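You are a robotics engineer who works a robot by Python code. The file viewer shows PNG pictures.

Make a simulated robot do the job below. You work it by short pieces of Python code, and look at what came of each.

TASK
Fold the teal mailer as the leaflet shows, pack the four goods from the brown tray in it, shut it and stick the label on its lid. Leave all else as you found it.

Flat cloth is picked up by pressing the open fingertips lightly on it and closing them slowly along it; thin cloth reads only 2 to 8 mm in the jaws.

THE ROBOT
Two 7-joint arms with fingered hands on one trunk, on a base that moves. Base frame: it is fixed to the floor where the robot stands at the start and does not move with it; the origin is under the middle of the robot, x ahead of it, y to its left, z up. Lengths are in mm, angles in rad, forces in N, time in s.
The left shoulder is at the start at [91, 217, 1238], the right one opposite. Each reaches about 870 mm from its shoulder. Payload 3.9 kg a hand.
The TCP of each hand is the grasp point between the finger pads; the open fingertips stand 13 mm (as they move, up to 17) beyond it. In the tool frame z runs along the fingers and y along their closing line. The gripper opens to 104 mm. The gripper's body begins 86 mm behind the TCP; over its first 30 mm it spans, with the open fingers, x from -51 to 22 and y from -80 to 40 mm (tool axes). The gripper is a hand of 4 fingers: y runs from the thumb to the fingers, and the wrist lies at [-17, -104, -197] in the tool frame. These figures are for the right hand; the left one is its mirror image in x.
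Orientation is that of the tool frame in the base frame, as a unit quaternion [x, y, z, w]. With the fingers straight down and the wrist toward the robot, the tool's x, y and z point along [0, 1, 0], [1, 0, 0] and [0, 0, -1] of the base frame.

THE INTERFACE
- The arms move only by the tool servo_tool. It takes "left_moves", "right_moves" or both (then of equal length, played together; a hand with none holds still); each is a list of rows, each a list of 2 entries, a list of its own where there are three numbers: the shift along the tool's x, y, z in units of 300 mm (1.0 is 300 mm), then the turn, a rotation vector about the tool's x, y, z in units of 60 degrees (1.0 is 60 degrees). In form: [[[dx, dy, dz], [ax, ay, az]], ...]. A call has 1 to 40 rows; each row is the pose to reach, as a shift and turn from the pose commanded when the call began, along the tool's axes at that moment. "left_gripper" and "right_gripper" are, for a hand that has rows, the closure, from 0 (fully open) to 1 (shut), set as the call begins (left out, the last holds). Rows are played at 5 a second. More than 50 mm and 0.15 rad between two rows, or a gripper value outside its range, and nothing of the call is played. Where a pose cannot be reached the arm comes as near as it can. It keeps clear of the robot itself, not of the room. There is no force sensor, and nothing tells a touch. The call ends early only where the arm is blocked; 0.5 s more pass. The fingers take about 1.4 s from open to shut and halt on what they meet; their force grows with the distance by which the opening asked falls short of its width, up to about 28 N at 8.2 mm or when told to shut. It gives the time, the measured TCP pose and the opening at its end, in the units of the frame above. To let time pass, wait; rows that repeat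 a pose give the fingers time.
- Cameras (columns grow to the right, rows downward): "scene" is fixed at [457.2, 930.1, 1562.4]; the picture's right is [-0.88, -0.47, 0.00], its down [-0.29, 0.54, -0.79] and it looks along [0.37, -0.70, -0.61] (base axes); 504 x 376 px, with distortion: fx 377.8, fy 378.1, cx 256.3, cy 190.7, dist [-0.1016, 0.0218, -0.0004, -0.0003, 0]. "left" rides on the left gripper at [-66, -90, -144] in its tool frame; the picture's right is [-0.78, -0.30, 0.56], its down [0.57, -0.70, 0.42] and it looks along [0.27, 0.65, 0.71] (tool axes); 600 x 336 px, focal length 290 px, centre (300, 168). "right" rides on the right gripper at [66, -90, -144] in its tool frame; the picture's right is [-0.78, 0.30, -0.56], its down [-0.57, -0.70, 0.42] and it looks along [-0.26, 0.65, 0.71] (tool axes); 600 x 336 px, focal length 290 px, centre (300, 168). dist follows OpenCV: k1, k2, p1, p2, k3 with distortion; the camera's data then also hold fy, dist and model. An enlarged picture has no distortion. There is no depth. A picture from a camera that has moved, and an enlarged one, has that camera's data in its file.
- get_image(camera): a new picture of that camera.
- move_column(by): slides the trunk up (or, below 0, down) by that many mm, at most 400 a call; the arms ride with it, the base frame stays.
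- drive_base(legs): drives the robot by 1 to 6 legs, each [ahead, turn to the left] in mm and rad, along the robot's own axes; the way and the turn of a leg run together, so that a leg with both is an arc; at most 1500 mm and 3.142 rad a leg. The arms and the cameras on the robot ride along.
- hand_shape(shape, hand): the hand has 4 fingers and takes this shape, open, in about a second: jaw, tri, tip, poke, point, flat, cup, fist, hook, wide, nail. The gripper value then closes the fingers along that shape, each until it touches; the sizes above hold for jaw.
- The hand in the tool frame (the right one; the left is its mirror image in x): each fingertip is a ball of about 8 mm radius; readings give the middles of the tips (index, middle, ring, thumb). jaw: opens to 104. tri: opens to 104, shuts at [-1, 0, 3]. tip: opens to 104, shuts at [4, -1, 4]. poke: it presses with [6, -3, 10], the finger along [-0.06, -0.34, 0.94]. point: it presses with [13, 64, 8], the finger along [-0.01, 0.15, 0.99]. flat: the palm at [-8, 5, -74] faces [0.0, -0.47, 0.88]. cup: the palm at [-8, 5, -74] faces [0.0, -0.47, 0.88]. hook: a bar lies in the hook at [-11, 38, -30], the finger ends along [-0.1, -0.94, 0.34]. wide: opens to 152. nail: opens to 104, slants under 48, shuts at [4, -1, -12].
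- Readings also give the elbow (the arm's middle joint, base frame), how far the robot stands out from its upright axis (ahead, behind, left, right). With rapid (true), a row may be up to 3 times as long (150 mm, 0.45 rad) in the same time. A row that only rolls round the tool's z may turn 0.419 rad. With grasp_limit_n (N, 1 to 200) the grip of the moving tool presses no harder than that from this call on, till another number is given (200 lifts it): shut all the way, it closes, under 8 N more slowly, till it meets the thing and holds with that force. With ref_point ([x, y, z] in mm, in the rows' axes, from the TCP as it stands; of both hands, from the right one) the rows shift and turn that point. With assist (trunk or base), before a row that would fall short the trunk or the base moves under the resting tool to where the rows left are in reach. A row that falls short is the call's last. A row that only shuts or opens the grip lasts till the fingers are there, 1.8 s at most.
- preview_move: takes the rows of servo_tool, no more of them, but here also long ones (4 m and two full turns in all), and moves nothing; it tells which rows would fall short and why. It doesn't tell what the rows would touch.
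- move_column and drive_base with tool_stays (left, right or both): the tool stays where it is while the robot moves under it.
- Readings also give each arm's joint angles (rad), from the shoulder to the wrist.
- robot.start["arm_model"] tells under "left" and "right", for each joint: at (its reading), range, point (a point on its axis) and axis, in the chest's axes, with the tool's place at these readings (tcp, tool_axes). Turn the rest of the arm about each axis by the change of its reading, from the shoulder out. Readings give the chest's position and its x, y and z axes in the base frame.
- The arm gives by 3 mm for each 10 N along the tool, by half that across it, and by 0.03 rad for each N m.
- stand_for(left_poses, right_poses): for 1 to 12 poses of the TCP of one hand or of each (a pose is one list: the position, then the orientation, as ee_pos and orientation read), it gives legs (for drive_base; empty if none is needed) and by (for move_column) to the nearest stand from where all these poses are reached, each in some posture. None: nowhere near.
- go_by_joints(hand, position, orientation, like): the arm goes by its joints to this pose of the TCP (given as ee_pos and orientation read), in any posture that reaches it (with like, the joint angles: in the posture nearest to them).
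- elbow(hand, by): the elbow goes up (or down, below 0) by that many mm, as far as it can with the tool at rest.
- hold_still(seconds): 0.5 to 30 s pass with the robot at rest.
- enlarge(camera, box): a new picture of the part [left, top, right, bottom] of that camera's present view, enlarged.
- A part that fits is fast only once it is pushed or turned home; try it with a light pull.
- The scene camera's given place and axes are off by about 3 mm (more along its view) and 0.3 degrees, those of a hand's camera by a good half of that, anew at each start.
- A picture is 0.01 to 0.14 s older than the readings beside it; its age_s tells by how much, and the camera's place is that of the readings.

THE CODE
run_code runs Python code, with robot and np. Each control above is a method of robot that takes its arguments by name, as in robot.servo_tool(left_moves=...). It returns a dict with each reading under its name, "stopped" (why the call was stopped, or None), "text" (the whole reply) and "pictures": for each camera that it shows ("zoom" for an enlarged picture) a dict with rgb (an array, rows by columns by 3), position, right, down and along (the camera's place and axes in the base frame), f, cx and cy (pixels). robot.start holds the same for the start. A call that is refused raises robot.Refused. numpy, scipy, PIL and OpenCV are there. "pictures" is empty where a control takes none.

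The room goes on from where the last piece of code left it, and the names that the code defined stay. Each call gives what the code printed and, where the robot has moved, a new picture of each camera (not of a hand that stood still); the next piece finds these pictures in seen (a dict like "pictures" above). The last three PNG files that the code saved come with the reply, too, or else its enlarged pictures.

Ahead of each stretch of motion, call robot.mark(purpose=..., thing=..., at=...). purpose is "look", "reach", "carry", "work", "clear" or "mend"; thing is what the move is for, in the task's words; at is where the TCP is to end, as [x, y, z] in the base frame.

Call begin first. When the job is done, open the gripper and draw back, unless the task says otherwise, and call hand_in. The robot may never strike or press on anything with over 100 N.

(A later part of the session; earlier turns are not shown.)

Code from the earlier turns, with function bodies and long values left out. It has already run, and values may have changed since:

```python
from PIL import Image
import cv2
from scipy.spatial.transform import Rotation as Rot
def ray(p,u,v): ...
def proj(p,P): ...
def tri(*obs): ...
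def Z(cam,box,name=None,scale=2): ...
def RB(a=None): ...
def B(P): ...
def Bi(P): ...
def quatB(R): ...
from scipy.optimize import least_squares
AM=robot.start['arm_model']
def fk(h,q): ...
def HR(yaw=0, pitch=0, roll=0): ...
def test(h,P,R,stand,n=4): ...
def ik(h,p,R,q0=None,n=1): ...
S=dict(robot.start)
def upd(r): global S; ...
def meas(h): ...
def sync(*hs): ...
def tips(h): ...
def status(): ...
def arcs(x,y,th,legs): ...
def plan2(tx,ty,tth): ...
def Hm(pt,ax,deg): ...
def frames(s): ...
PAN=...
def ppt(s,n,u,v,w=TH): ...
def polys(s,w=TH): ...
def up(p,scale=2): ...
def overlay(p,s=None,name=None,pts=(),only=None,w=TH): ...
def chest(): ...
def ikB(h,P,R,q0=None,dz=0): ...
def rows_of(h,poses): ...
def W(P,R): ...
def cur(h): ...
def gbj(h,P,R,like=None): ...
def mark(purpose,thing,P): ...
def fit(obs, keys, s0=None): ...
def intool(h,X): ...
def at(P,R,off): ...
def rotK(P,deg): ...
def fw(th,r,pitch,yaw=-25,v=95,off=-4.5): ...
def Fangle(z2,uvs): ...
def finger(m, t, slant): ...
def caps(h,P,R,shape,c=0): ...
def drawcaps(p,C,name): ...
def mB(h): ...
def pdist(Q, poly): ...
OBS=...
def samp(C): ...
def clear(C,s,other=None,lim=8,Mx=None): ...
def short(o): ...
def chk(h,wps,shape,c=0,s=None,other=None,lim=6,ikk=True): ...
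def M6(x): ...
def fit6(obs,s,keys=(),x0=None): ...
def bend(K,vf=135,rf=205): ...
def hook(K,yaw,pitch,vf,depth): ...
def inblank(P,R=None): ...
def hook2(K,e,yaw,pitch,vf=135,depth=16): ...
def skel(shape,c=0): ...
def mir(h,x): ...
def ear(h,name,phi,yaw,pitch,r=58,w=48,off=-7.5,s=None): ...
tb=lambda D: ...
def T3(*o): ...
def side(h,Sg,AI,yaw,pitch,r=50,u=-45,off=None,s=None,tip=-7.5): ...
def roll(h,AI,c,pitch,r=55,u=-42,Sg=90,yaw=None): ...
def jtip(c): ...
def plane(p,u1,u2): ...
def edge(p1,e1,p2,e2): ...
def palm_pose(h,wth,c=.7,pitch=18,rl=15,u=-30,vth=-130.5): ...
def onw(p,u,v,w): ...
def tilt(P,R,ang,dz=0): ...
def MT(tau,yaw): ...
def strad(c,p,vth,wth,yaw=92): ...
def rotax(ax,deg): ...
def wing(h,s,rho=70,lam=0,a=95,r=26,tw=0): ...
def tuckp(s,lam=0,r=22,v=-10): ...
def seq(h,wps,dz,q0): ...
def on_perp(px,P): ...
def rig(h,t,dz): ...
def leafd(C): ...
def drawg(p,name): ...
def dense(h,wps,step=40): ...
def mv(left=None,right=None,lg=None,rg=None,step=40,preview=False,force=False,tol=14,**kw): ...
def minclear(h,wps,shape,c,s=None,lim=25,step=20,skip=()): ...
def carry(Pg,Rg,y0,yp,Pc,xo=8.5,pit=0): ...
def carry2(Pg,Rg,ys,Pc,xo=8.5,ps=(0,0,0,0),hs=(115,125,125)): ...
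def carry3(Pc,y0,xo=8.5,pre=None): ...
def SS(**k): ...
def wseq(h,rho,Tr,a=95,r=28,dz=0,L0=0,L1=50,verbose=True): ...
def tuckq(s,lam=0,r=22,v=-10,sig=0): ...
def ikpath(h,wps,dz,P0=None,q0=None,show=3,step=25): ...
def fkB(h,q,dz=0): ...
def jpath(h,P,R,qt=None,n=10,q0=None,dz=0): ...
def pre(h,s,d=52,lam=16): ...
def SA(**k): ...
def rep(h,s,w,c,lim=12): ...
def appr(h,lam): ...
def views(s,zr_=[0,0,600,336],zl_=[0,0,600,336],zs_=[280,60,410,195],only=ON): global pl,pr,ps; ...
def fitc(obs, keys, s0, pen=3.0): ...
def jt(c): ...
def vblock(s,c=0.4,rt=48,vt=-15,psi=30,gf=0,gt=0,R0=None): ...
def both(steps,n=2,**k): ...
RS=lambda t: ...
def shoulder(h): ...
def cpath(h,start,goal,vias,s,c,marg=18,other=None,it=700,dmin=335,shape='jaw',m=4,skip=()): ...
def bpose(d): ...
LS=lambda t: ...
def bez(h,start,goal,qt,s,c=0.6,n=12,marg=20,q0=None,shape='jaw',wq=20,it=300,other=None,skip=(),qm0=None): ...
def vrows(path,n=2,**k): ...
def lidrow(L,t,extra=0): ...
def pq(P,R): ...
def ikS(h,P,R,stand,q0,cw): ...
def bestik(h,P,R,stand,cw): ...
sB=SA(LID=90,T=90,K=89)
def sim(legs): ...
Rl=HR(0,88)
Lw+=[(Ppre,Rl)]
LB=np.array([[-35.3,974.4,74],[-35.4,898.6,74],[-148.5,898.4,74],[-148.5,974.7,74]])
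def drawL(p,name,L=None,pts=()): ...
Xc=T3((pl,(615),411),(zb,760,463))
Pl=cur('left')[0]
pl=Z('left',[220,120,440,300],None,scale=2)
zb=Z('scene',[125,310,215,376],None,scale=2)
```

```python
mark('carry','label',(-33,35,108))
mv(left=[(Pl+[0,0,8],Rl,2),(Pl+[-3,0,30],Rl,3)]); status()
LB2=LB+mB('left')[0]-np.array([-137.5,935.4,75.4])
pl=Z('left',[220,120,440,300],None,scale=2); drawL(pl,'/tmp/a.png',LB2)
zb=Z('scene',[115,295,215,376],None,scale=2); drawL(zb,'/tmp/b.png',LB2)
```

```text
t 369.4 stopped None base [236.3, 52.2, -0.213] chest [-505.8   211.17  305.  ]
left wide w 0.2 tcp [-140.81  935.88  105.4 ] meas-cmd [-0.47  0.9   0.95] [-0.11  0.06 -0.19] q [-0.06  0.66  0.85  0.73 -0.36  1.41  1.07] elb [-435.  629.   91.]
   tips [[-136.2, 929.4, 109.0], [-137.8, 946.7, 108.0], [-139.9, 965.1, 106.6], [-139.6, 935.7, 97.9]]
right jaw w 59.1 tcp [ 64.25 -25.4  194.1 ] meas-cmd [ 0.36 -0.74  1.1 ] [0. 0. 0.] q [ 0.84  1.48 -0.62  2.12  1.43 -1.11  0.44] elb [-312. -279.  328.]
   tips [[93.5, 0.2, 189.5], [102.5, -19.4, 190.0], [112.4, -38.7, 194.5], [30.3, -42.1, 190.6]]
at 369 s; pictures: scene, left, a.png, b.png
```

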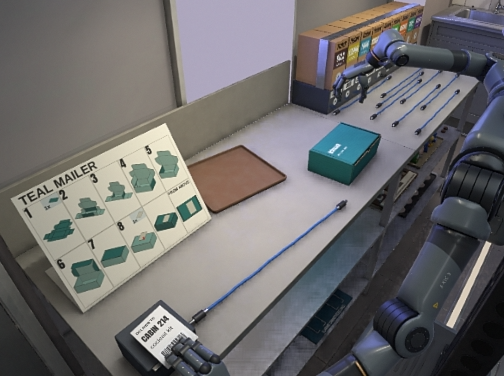

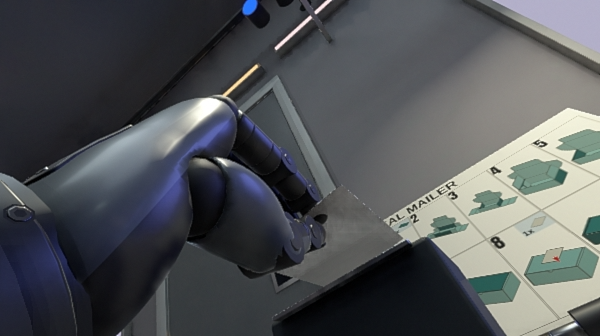

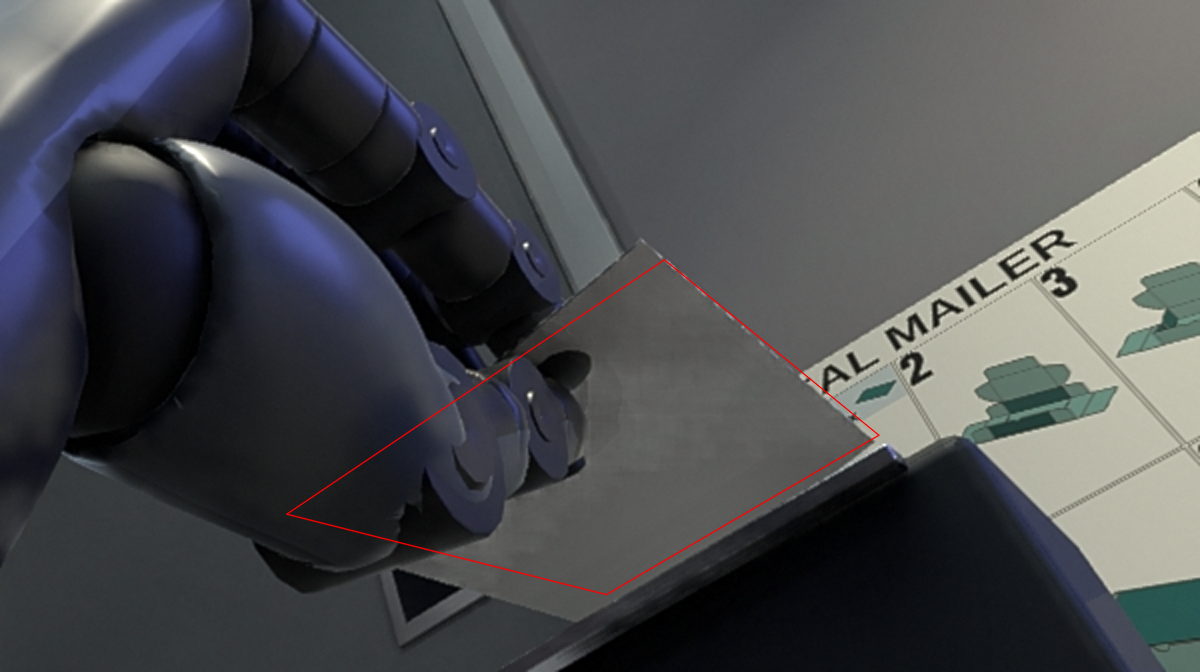

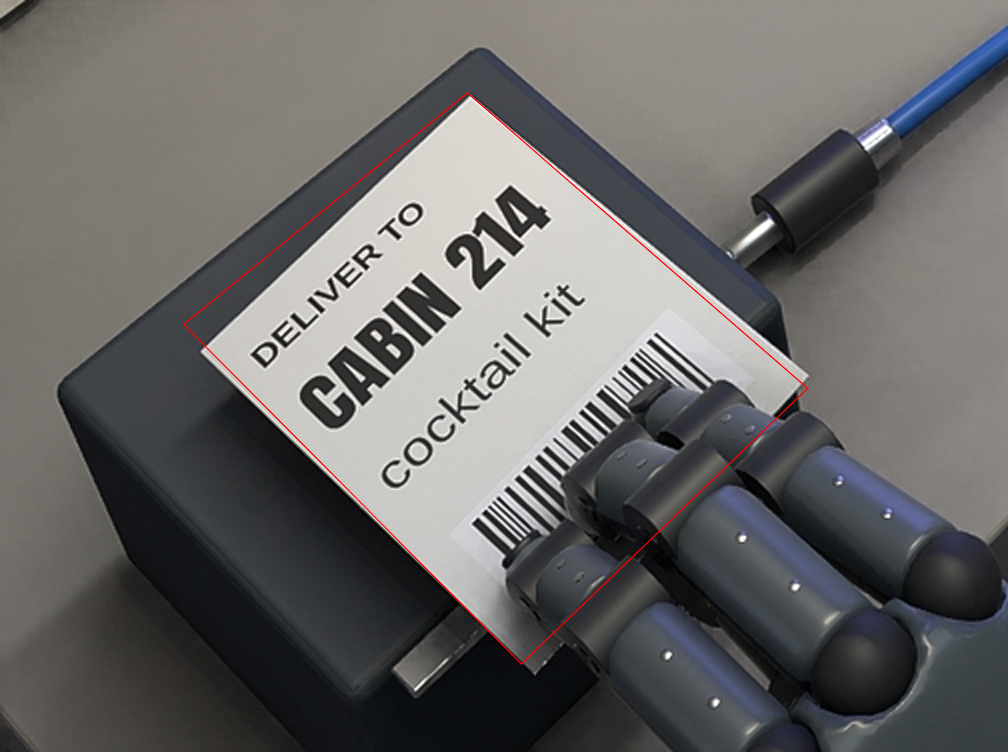

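```python
mv(left=[(Pl+[-3,-2,45],Rl,4)],grasp_limit_n=10); status(); print(S['left_fingertips'])
LB2=LB+mB('left')[0]-np.array([-137.5,935.4,75.4])
pl=Z('left',[220,120,440,300],None,scale=2); drawL(pl,'/tmp/a.png',LB2)
zb=Z('scene',[115,290,215,376],None,scale=2); drawL(zb,'/tmp/b.png',LB2)
```

```text
t 370.6 stopped None base [236.3, 52.2, -0.213] chest [-505.78  211.07  305.  ]
left wide w 0.2 tcp [-140.18  933.45  120.3 ] meas-cmd [0.16 0.48 0.85] [-0.04  0.01 -0.12] q [-0.09  0.64  0.87  0.82 -0.37  1.36  1.09] elb [-443.  629.   88.]
   tips [[-135.6, 926.9, 123.9], [-137.0, 944.0, 123.6], [-138.6, 964.0, 122.7], [-138.7, 933.6, 112.1]]
right jaw w 59.1 tcp [ 64.25 -25.4  194.  ] meas-cmd [ 0.36 -0.74  1.  ] [0. 0. 0.] q [ 0.84  1.48 -0.62  2.12  1.43 -1.11  0.44] elb [-312. -279.  328.]
   tips [[93.5, 0.2, 189.4], [102.5, -19.4, 189.9], [112.4, -38.7, 194.4], [30.3, -42.1, 190.5]]
[[-6.5, 3.8, 4.5], [10.6, 3.4, 3.0], [30.5, 2.5, 1.4], [0.2, -8.1, 1.8]]
at 371 s; pictures: scene, left, a.png, b.png
```

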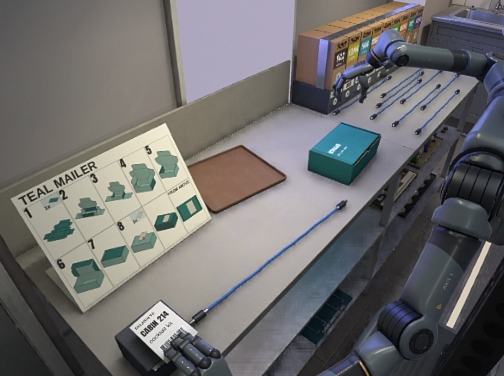

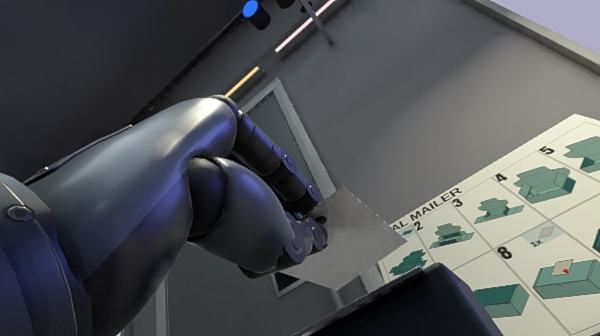

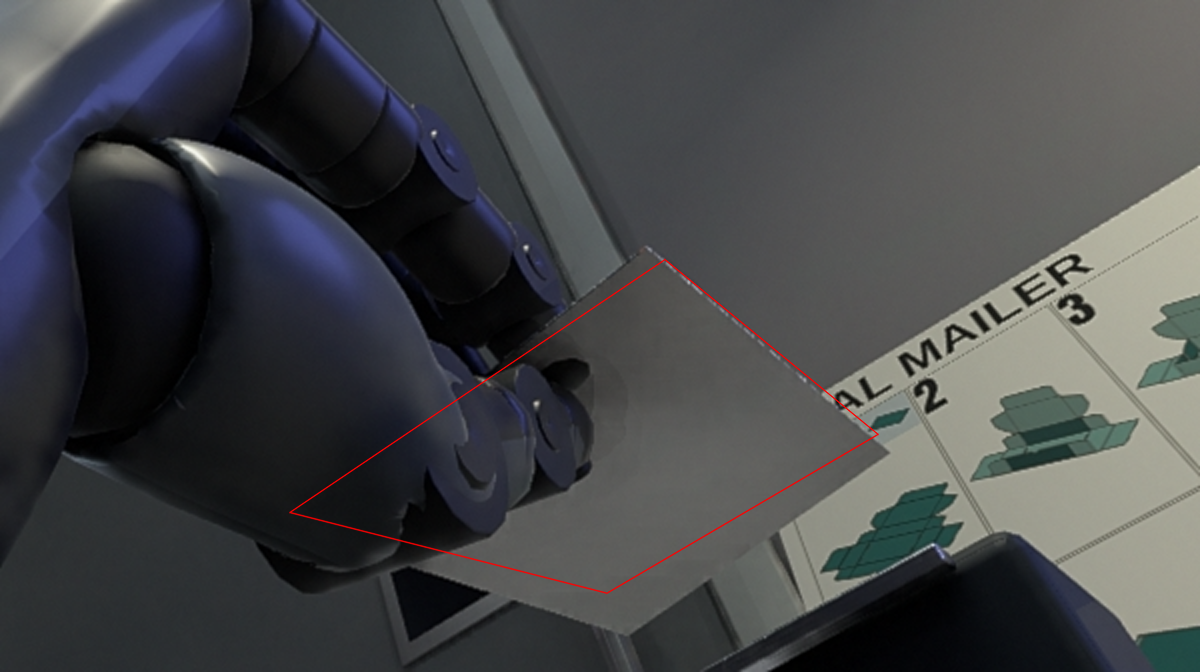

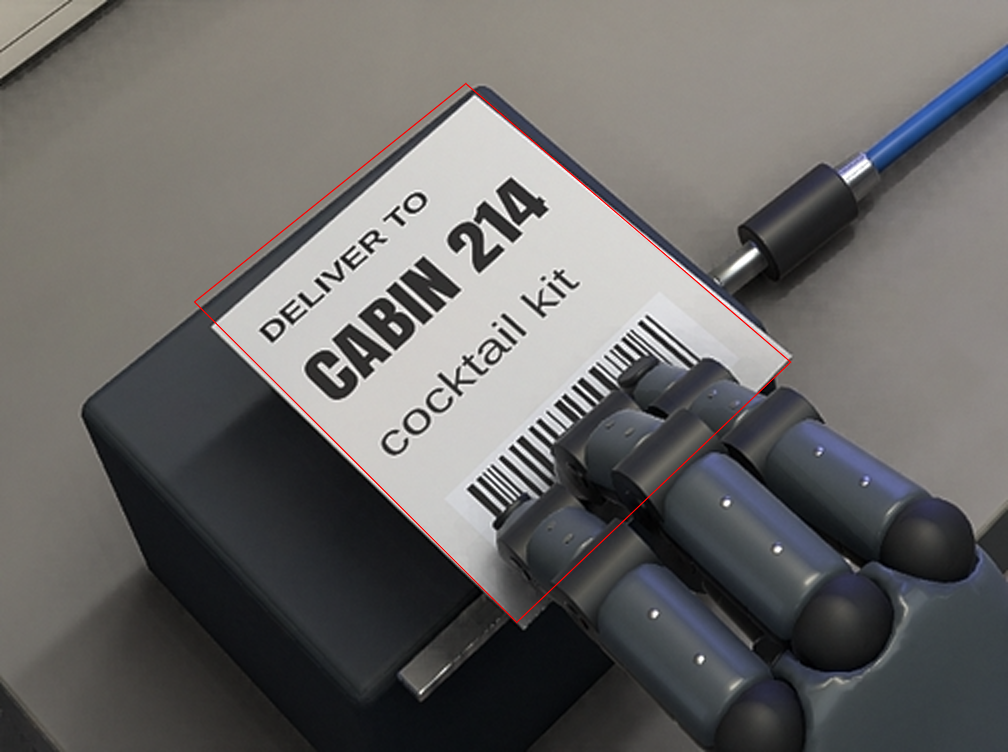

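```python
LL,LW=114.,76.
CN=np.array([[LL/2,LW/2,0],[LL/2,-LW/2,0],[-LL/2,-LW/2,0],[-LL/2,LW/2,0]])  # far-left, far-right, near-right, near-left
def fitlab(obs,c0,r0=(0,0,0)):
    def f(x):
        C=x[:3]+CN@Rot.from_rotvec(x[3:]).as_matrix().T; r=[]
        for p,uv,i,wt in obs:
            o,d=ray(p,*uv); X=B(C[i]); r+=list(wt*((X-o)-d*((X-o)@d)))
        return np.array(r)
    o=least_squares(f,np.r_[c0,r0]); print('label',o.x[:3].round(1),np.degrees(o.x[3:]).round(1),'res',np.linalg.norm(f(o.x).reshape(-1,3),axis=1).round(1)); return o.x[:3],Rot.from_rotvec(o.x[3:]).as_matrix()
cL,RL=fitlab([(pl,(646,246),2,1),(pl,(888,453),1,1),(pl,(626,636),0,1),(zb,(211,328),0,1),(zb,(475,96),1,1),(zb,(793,357),2,1),(zb,(524,630),3,1)],LB2.mean(0))
Ph_,Rh_=mB('left'); cT=Rh_.T@(cL-Ph_); RT=Rh_.T@RL; print(cT.round(1),RT.round(3))
ps=Z('scene',[295,112,395,192],'/tmp/b.png',scale=2)
pr=Z('right',[0,40,330,336],'/tmp/a.png',scale=2)
```

```text
label [-95.8 934.3 114.9] [-4.4  4.2 -0.3] res [0.9 0.9 0.2 0.4 0.4 0.5 0.5]
[ 1.  -3.8 44.6] [[-0.01  1.    0.08]
 [-0.04 -0.08  1.  ]
 [ 1.    0.    0.04]]
at 371 s; pictures: b.png, a.png
```

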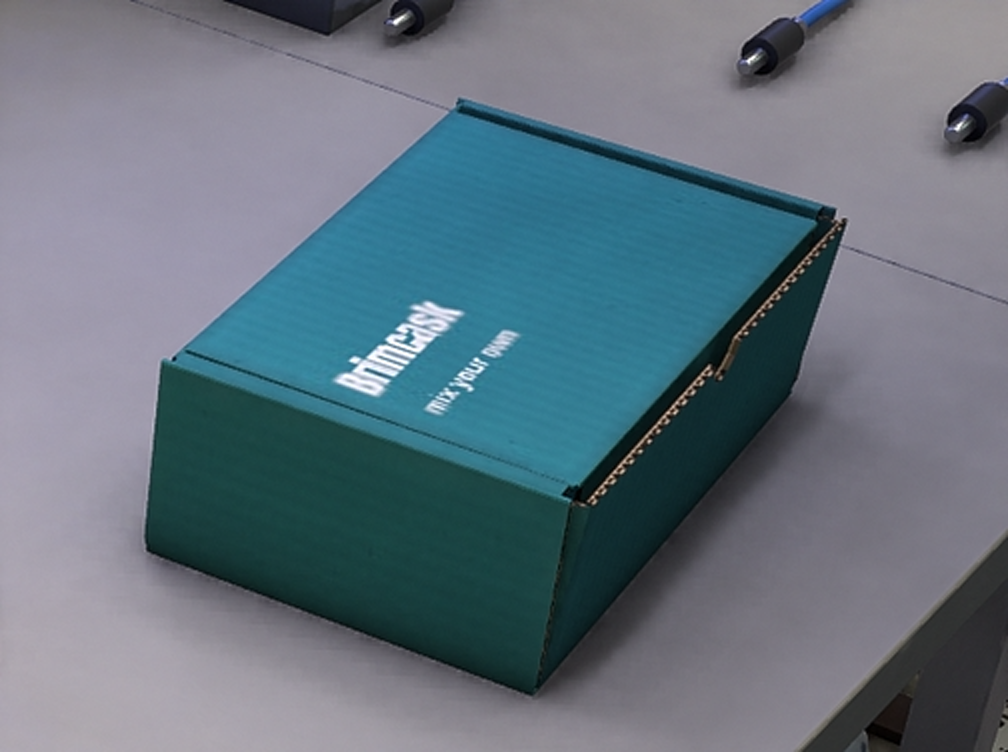

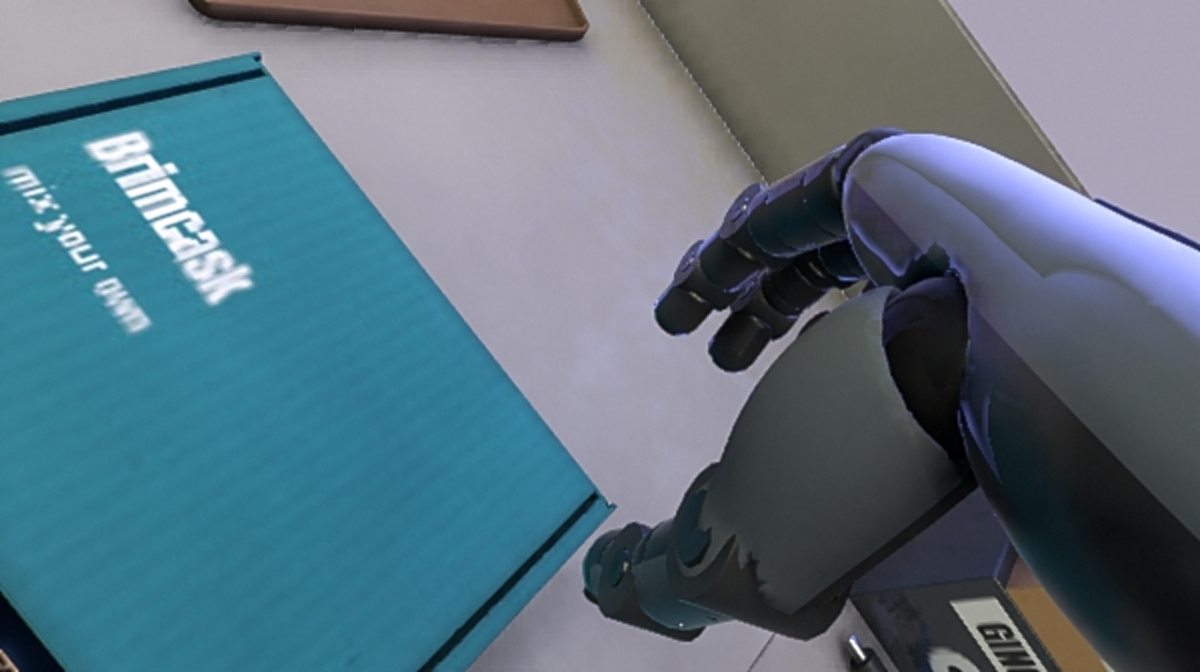

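```python
oS=[(ps,(146,550),'base',(78,123,0)),(ps,(533,694),'base',(-78,123,0)),(ps,(797,388),'base',(-78,-123,0)),(ps,(163,361),'SL',(76.5,203,0)),(ps,(571,500),'SL',(-76.5,203,0)),
(ps,(846,219),'F',(-157.5,-121.5,1.5)),(ps,(585,507),'F',(-157.5,121.5,1.5)),(ps,(817,218),'LID',(306,-110.5,0)),(ps,(579,483),'LID',(306,110.5,0)),(ps,(186,351),'LID',(157.5,110.5,0)),(ps,(457,110),'LID',(157.5,-110.5,0)),(ps,(835,208),'SR',(-76.5,-203,0))]
sB=fit(oS,['F','K','LID','du','dv','da'],sB)
overlay(ps,sB,'/tmp/b.png',only=('F','K','LID','SL','SR'),w=0); overlay(pr,sB,'/tmp/a.png',only=('F','K','LID','SL','SR'),w=0)
T3((ps,186,351),(pr,263,68)); T3((ps,457,110),(pr,597,492)); T3((ps,163,361),(pr,258,52))
for a in(157.5,175,232,289,306): print(a,ppt(sB,'LID',a,-20.6,0).round(1))
```

```text
{'F': 85.9, 'K': 91.8, 'LID': 88.7, 'du': 9.4, 'dv': 60.7, 'da': 4.8} res [1.5 2.1 1.6 1.  1.1 2.4 0.2 0.2 0.5 2.  0.9 1.1]
[ 74. 181.  85.] blank [ 90.5 162.7  85. ] [1.4, 1.4]
[ 93.2 -42.2  84. ] blank [103. -61.  84.] [1.4, 1.4]
[ 77.2 190.1  83.6] blank [ 93.9 171.7  83.6] [1.0, 1.0]
157.5 [84.8 46.3 84. ]
175 [67.4 44.9 83.8]
232 [10.6 40.1 83.3]
289 [-46.2  35.4  82.8]
306 [-63.2  34.   82.7]
at 371 s; pictures: b.png, a.png
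```

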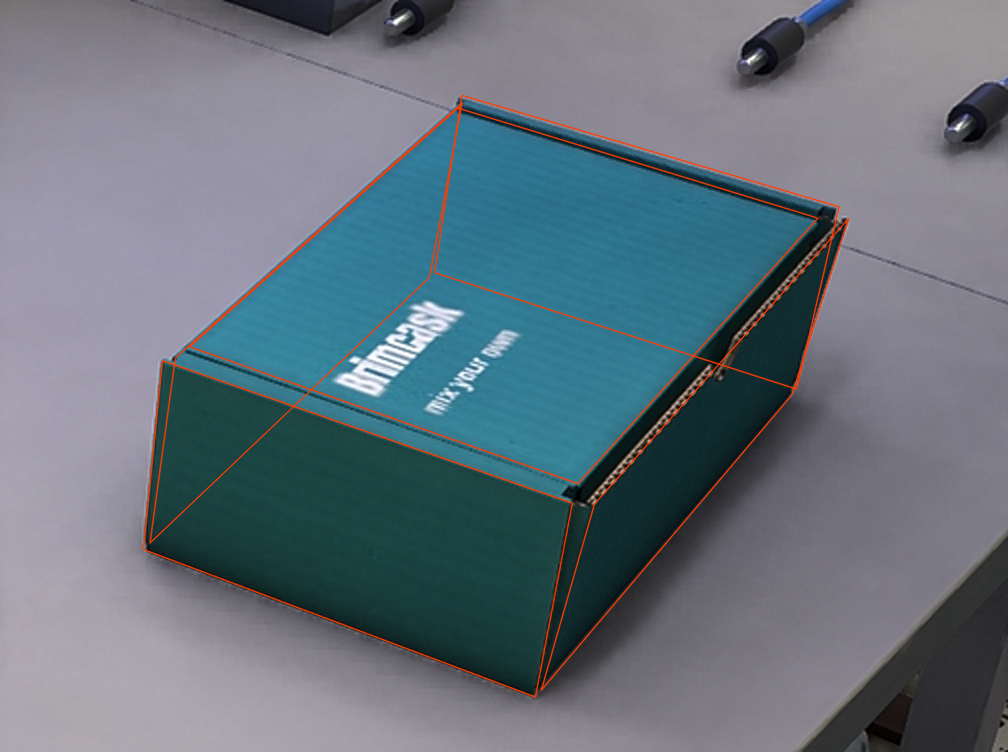

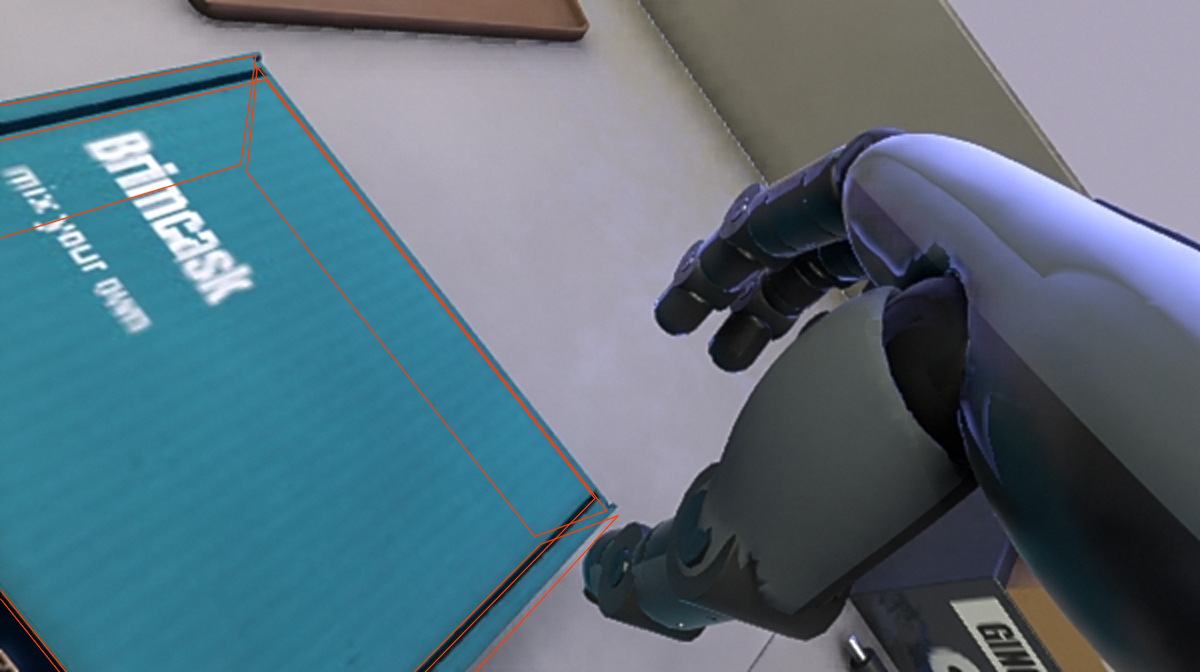

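```python
import inspect
status()
```

```text
t 370.6 stopped None base [236.3, 52.2, -0.213] chest [-505.78  211.07  305.  ]
left wide w 0.2 tcp [-140.18  933.45  120.3 ] meas-cmd [0.16 0.48 0.85] [-0.04  0.01 -0.12] q [-0.09  0.64  0.87  0.82 -0.37  1.36  1.09] elb [-443.  629.   88.]
   tips [[-135.6, 926.9, 123.9], [-137.0, 944.0, 123.6], [-138.6, 964.0, 122.7], [-138.7, 933.6, 112.1]]
right jaw w 59.1 tcp [ 64.25 -25.4  194.  ] meas-cmd [ 0.36 -0.74  1.  ] [0. 0. 0.] q [ 0.84  1.48 -0.62  2.12  1.43 -1.11  0.44] elb [-312. -279.  328.]
   tips [[93.5, 0.2, 189.4], [102.5, -19.4, 189.9], [112.4, -38.7, 194.4], [30.3, -42.1, 190.5]]
at 371 s; pictures: none, as the robot has not moved
```

```python
ps=Z('scene',[0,0,504,376],'/tmp/b.png',scale=2)
pr=Z('right',[0,0,600,336],'/tmp/a.png',scale=2)
pl=Z('left',[0,0,600,336],'/tmp/c.png',scale=2)
print(cT,RT.round(3),CN, sB)
```

```text
[ 0.96 -3.8  44.59] [[-0.01  1.    0.08]
 [-0.04 -0.08  1.  ]
 [ 1.    0.    0.04]] [[ 57.  38.   0.]
 [ 57. -38.   0.]
 [-57. -38.   0.]
 [-57.  38.   0.]] {'F': np.float64(85.85024872792272), 'K': np.float64(91.76712108142263), 'FL': 90, 'FR': 90, 'KL': 90, 'KR': 90, 'SL': 90, 'SR': 90, 'AL': 88, 'AR': 88, 'IL': 92, 'IR': 92, 'LID': np.float64(88.71783619674775), 'WL': 90, 'WR': 90, 'T': 90, 'du': np.float64(9.372737161140192), 'dv': np.float64(60.689195181900466), 'da': np.float64(4.773068462755742)}
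at 371 s; pictures: b.png, a.png, c.png
```

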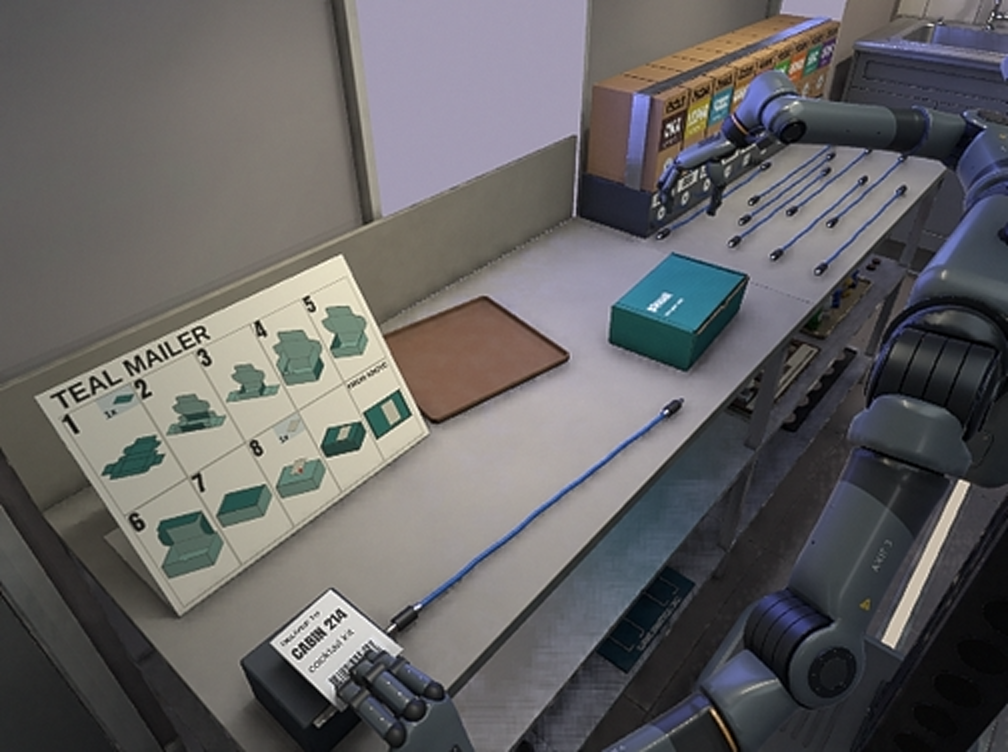

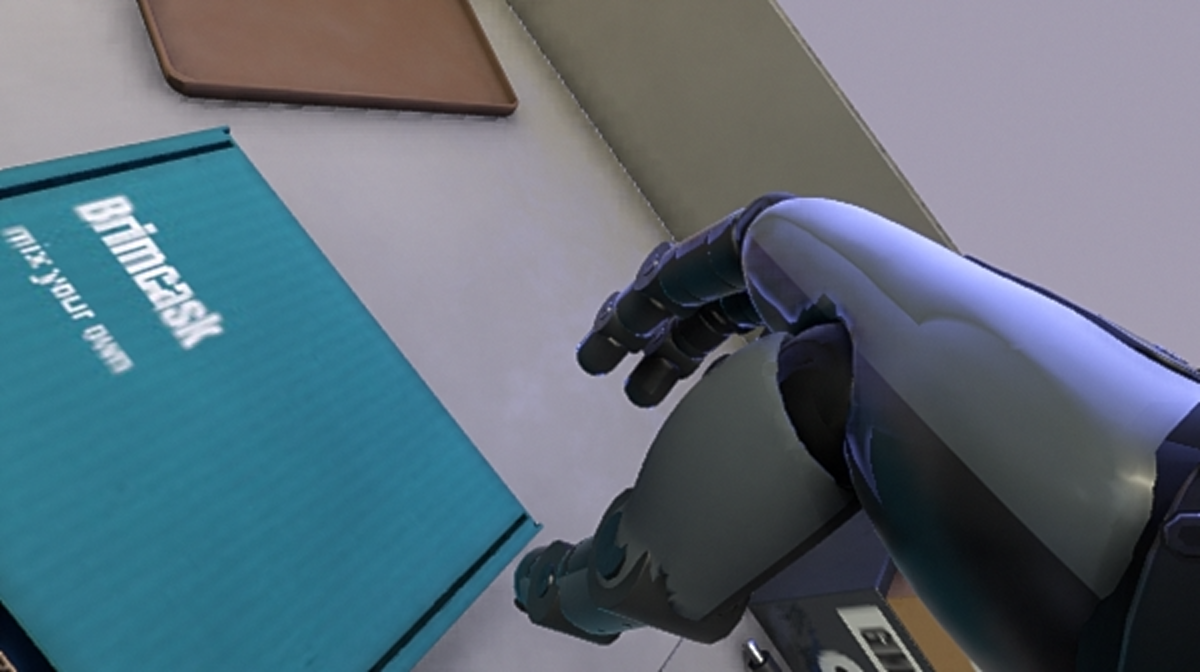

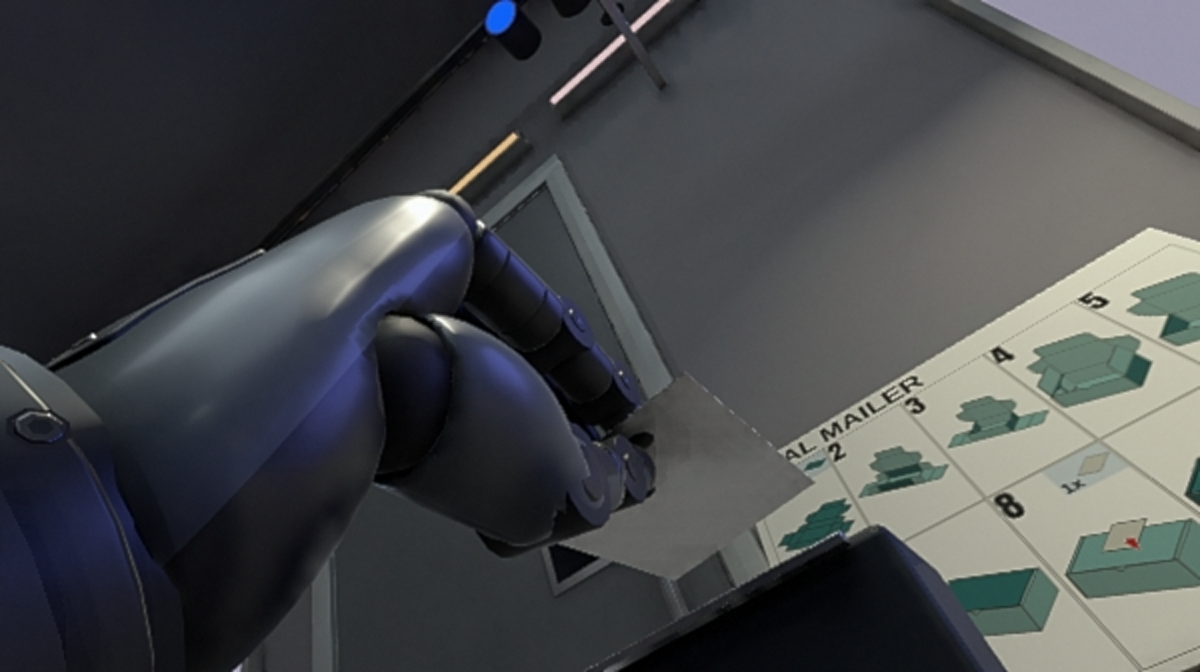

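```python
p=Z('scene',[130,185,220,255],'/tmp/a.png',scale=2)
p=Z('scene',[295,115,385,195],'/tmp/b.png',scale=2)
p=Z('left',[480,200,600,336],'/tmp/c.png',scale=2)
print(OBS); print(PAN['LID'])
```

```text
{'table': ([(-163, -2000), (440, -2000), (440, 1000), (-163, 1000)], -22, 0), 'tray': ([(100, 265), (372, 222), (425, 545), (150, 580)], 0, 24), 'rack': ([(245, -212), (600, -212), (600, -900), (245, -900)], 0, 330), 'plugL': ([(-117, 262), (-97, 262), (-97, 330), (-117, 330)], 0, 19), 'plugR1': ([(40, -298), (64, -298), (64, -370), (40, -370)], 0, 19), 'plugR2': ([(-38, -297), (-14, -297), (-14, -370), (-38, -370)], 0, 19), 'plugR3': ([(-130, -297), (-106, -297), (-106, -370), (-130, -370)], 0, 19), 'plugR0': ([(212, -228), (236, -228), (236, -300), (212, -300)], 0, 19), 'splash': ([(440, -900), (460, -900), (460, 1000), (440, 1000)], 0, 170), 'trunk': ([(-620, 62), (-420, 62), (-420, 362), (-620, 362)], -800, 350), 'hoseL': ([(-117, 262), (-97, 262), (-68, 460), (-62, 700), (-82, 700), (-92, 460)], 0, 19), 'leaflet': ([(148, 576), (303, 576), (303, 996), (148, 996)], 0, 0), 'disp': ([(-116, 878), (-8, 878), (-8, 996), (-116, 996)], 0, 73), 'bar': ([(-123, 885), (-114, 885), (-114, 986), (-123, 986)], 66, 71)}
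[(157.5, -110.5), (306, -110.5), (306, 110.5), (157.5, 110.5)]
at 371 s; pictures: a.png, b.png, c.png
```

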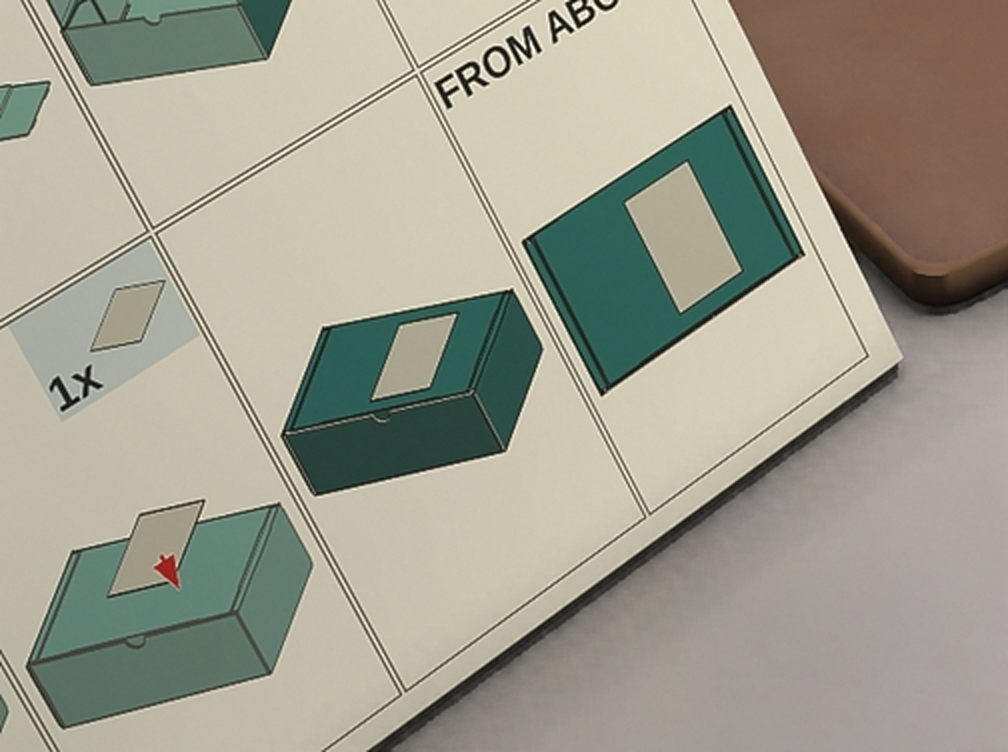

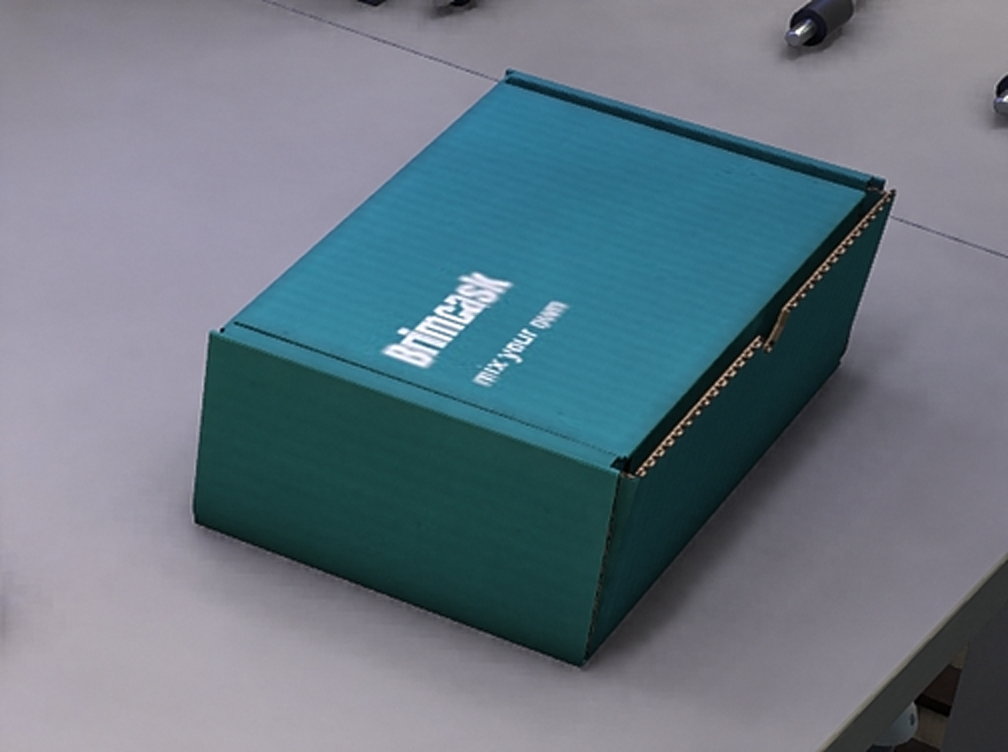

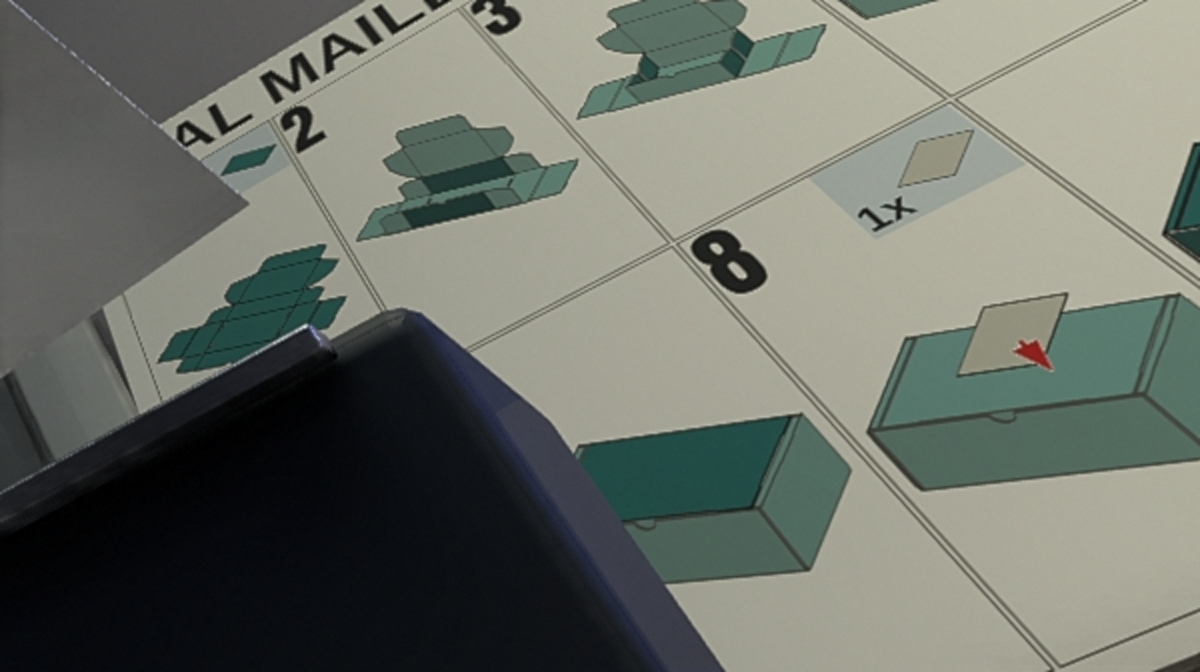

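```python
from scipy.interpolate import CubicSpline
def labpose(th,hov=0.,far=np.array([67.4,44.9,83.8]),yaw=4.8,roll=0):
    RL_=Rot.from_euler('ZYX',[yaw,th,roll],degrees=True).as_matrix()
    c=far+[0,0,hov]-RL_[:,0]*57
    R=RL_@RT.T; return c-R@cT,R
def labC(P,R): return P+R@cT+CN@(R@RT).T
for th in (13,16,19,22):
    P,R=labpose(th)
    print(th,P.round(1),np.degrees(Rot.from_matrix(R@HR(0,90).T).as_euler('ZYX')).round(1),short(clear(caps('left',P,R,'jaw',1.0),sB,None,25)), ikB('left',P,R,[-.5,1.0,.5,1.6,0,-.8,0])[:])
```

```text
13 [-30.8  35.3 108.6] [ 5.  10.8  4.4] t1|F:-6.7 t1|LID:-5.3 t1|T:-5.0 t2|LID:-1.5 t2|T:6.9 t0|F:7.1 t2|F:13.7 t0|LID:15.0 t0|T:15.0 f02|LID:24.7 (0.1, array([ 0.3 , -0.11, -1.14,  1.31, -1.84, -1.31,  1.68]), array([-342.,  370.,   36.]), array([-244.,   42.,   44.]))
16 [-29.3  35.4 113.7] [ 5.  13.8  4.5] t1|F:0.1 t1|LID:1.5 t1|T:1.7 t2|LID:4.6 t0|F:9.3 t2|T:11.0 t2|F:16.6 t0|LID:16.9 t0|T:16.9 (0.0, array([ 0.37, -0.09, -1.2 ,  1.35, -1.69, -1.35,  1.61]), array([-326.,  374.,   41.]), array([-246.,   42.,   61.]))
19 [-27.7  35.5 118.8] [ 5.  16.8  4.5] t1|F:7.3 t1|LID:8.1 t1|T:8.4 t2|LID:10.6 t0|F:13.5 t2|T:16.1 t0|LID:20.3 t0|T:20.3 t2|F:20.8 (0.0, array([ 0.35, -0.1 , -1.18,  1.39, -1.65, -1.32,  1.56]), array([-331.,  371.,   40.]), array([-247.,   41.,   77.]))
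22 [-25.7  35.7 123.7] [ 5.  19.8  4.5] t1|LID:14.1 t1|F:14.5 t1|T:15.2 t2|LID:16.6 t0|F:19.0 t2|T:21.6 t0|LID:24.9 t0|T:24.9 (0.0, array([ 0.33, -0.12, -1.16,  1.43, -1.61, -1.3 ,  1.5 ]), array([-336.,  367.,   39.]), array([-247.,   41.,   94.]))
at 371 s; pictures: none, as the robot has not moved
```

```python
PL_,RL0=labpose(19)
CL=caps('left',PL_,RL0,'jaw',1.0)
pin=np.array([58,44.1,83.8+3.2+8.3])
for yaw in (25,40,60,80,95):
    for pit in (0,12,22):
        R=HR(yaw,pit); P=at(pin,R,jt(0.43)[3])
        e,q,el,wr=ikB('right',P,R)
        lo,hi=np.array(AM['right']['range']).T
        print(yaw,pit,P.round(),e,q.round(2),'marg',np.minimum(q-lo,hi-q).min().round(2),el,wr,short(clear(caps('right',P,R,'jaw',0.43),sB,CL,30)))
```

```text
25 0 [93. 60. 97.] 0.0 [ 0.86  1.15 -0.86  2.04  1.01 -1.1   0.65] marg 0.47 [-250. -239.  256.] [  5.   1. 294.] t2|LID:3.5 t2|K:20.1 t1|LID:20.8
25 12 [ 91.  60. 105.] 0.0 [ 0.66  1.19 -0.75  2.15  0.78 -0.92  0.72] marg 0.37 [-285. -255.  234.] [-31. -16. 276.] t2|LID:3.4 t1|LID:19.3 t2|K:20.1
25 22 [ 89.  59. 112.] 0.0 [ 0.44  1.13 -0.6   2.2   0.56 -0.81  0.74] marg 0.32 [-318. -256.  196.] [-58. -29. 255.] t2|LID:3.4 cam|HAND:16.6 t1|LID:17.3 t2|K:20.1 t0|HAND:25.1 flange|HAND:26.6 t1|HAND:28.1 wrist|HAND:29.6
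40 0 [87. 69. 97.] 0.0 [ 0.88  1.16 -0.84  2.    1.22 -1.03  0.31] marg 0.51 [-249. -239.  261.] [ 18. -11. 294.] t2|LID:3.5 t2|K:20.1 t1|LID:20.8 f02|K:22.1 f02|LID:22.1
40 12 [ 86.  68. 105.] 0.0 [ 0.71  1.24 -0.75  2.11  1.11 -0.79  0.35] marg 0.41 [-285. -260.  253.] [-13. -37. 276.] t2|LID:3.4 t1|LID:19.3 t2|K:20.1 f02|K:29.9 f02|LID:29.9
40 22 [ 84.  66. 112.] 0.0 [ 0.52  1.25 -0.65  2.16  0.98 -0.6   0.37] marg 0.35 [-315. -270.  235.] [-35. -56. 255.] t2|LID:3.4 t1|LID:17.3 cam|HAND:20.0 t2|K:20.1 t0|HAND:29.0
60 0 [77. 77. 97.] 0.0 [ 0.89  1.11 -0.78  1.92  1.51 -1.07 -0.16] marg 0.59 [-242. -232.  257.] [ 39. -22. 294.] t2|LID:3.5 f02|K:5.1 f02|LID:5.1 f12|K:18.7 f12|LID:18.7 f01|K:19.0 f01|LID:19.0 t2|K:20.1 t1|LID:20.8 f11|K:28.0 f11|LID:28.0
60 12 [ 76.  76. 105.] 0.0 [ 0.73  1.18 -0.66  1.99  1.58 -0.88 -0.26] marg 0.53 [-273. -251.  246.] [ 20. -56. 276.] t2|LID:3.4 f02|K:19.2 t1|LID:19.2 f02|LID:19.2 t2|K:20.1 f12|K:27.4 f12|LID:27.4
60 22 [ 75.  74. 112.] 0.0 [ 0.57  1.18 -0.52  2.01  1.66 -0.75 -0.39] marg 0.5 [-299. -260.  227.] [  5. -82. 255.] t2|LID:3.4 t1|LID:17.3 t2|K:20.1
80 0 [65. 82. 97.] 0.0 [ 0.89  1.03 -0.7   1.81  1.7  -1.25 -0.58] marg 0.7 [-228. -217.  244.] [ 63. -24. 294.] f12|K:2.5 f12|LID:2.5 f02|LID:2.8 t2|LID:3.5 f02|K:11.9 f11|K:17.0 f11|LID:17.0 f01|LID:17.5 f22|K:19.5 f22|LID:19.5 t2|K:20.1 t1|LID:20.8 f01|K:21.8 f21|K:29.5 f21|LID:29.5
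80 12 [ 64.  80. 105.] 0.0 [ 0.76  1.04 -0.56  1.81  1.84 -1.15 -0.71] marg 0.7 [-251. -230.  226.] [ 56. -63. 276.] t2|LID:3.4 f12|K:18.0 f12|LID:18.0 f02|LID:18.5 t1|LID:19.2 t2|K:20.1 f02|K:23.5 f22|K:29.8 f22|LID:29.8
80 22 [ 64.  78. 112.] 0.0 [ 0.65  1.04 -0.46  1.79  1.97 -1.1  -0.84] marg 0.72 [-268. -236.  211.] [ 51. -93. 255.] t2|LID:3.4 t1|LID:17.3 t2|K:20.1 t1|K:29.7
95 0 [55. 82. 97.] 0.0 [ 0.92  0.97 -0.69  1.72  1.81 -1.39 -0.84] marg 0.61 [-216. -204.  242.] [ 81. -21. 294.] f12|LID:2.2 f02|LID:3.0 t2|LID:3.5 f22|K:7.1 f22|LID:7.1 f12|K:10.7 f11|LID:16.9 f01|LID:17.6 t2|K:20.1 t1|LID:20.8 f11|K:21.2 f21|K:21.3 f21|LID:21.3 f02|K:29.9
95 12 [ 55.  81. 105.] 0.0 [ 0.81  0.95 -0.53  1.68  1.93 -1.38 -0.95] marg 0.62 [-231. -209.  219.] [ 84. -60. 276.] t2|LID:3.4 f12|LID:18.0 f02|LID:18.6 t1|LID:19.2 t2|K:20.0 f22|K:22.3 f22|LID:22.3 f12|K:22.4 t1|K:28.9
95 22 [ 55.  78. 112.] 0.0 [ 0.71  0.87 -0.38  1.62  1.99 -1.42 -1.03] marg 0.59 [-241. -203.  190.] [ 87. -90. 255.] t2|LID:3.4 t1|LID:17.2 t2|K:20.0 t1|K:27.4
at 371 s; pictures: none, as the robot has not moved
```

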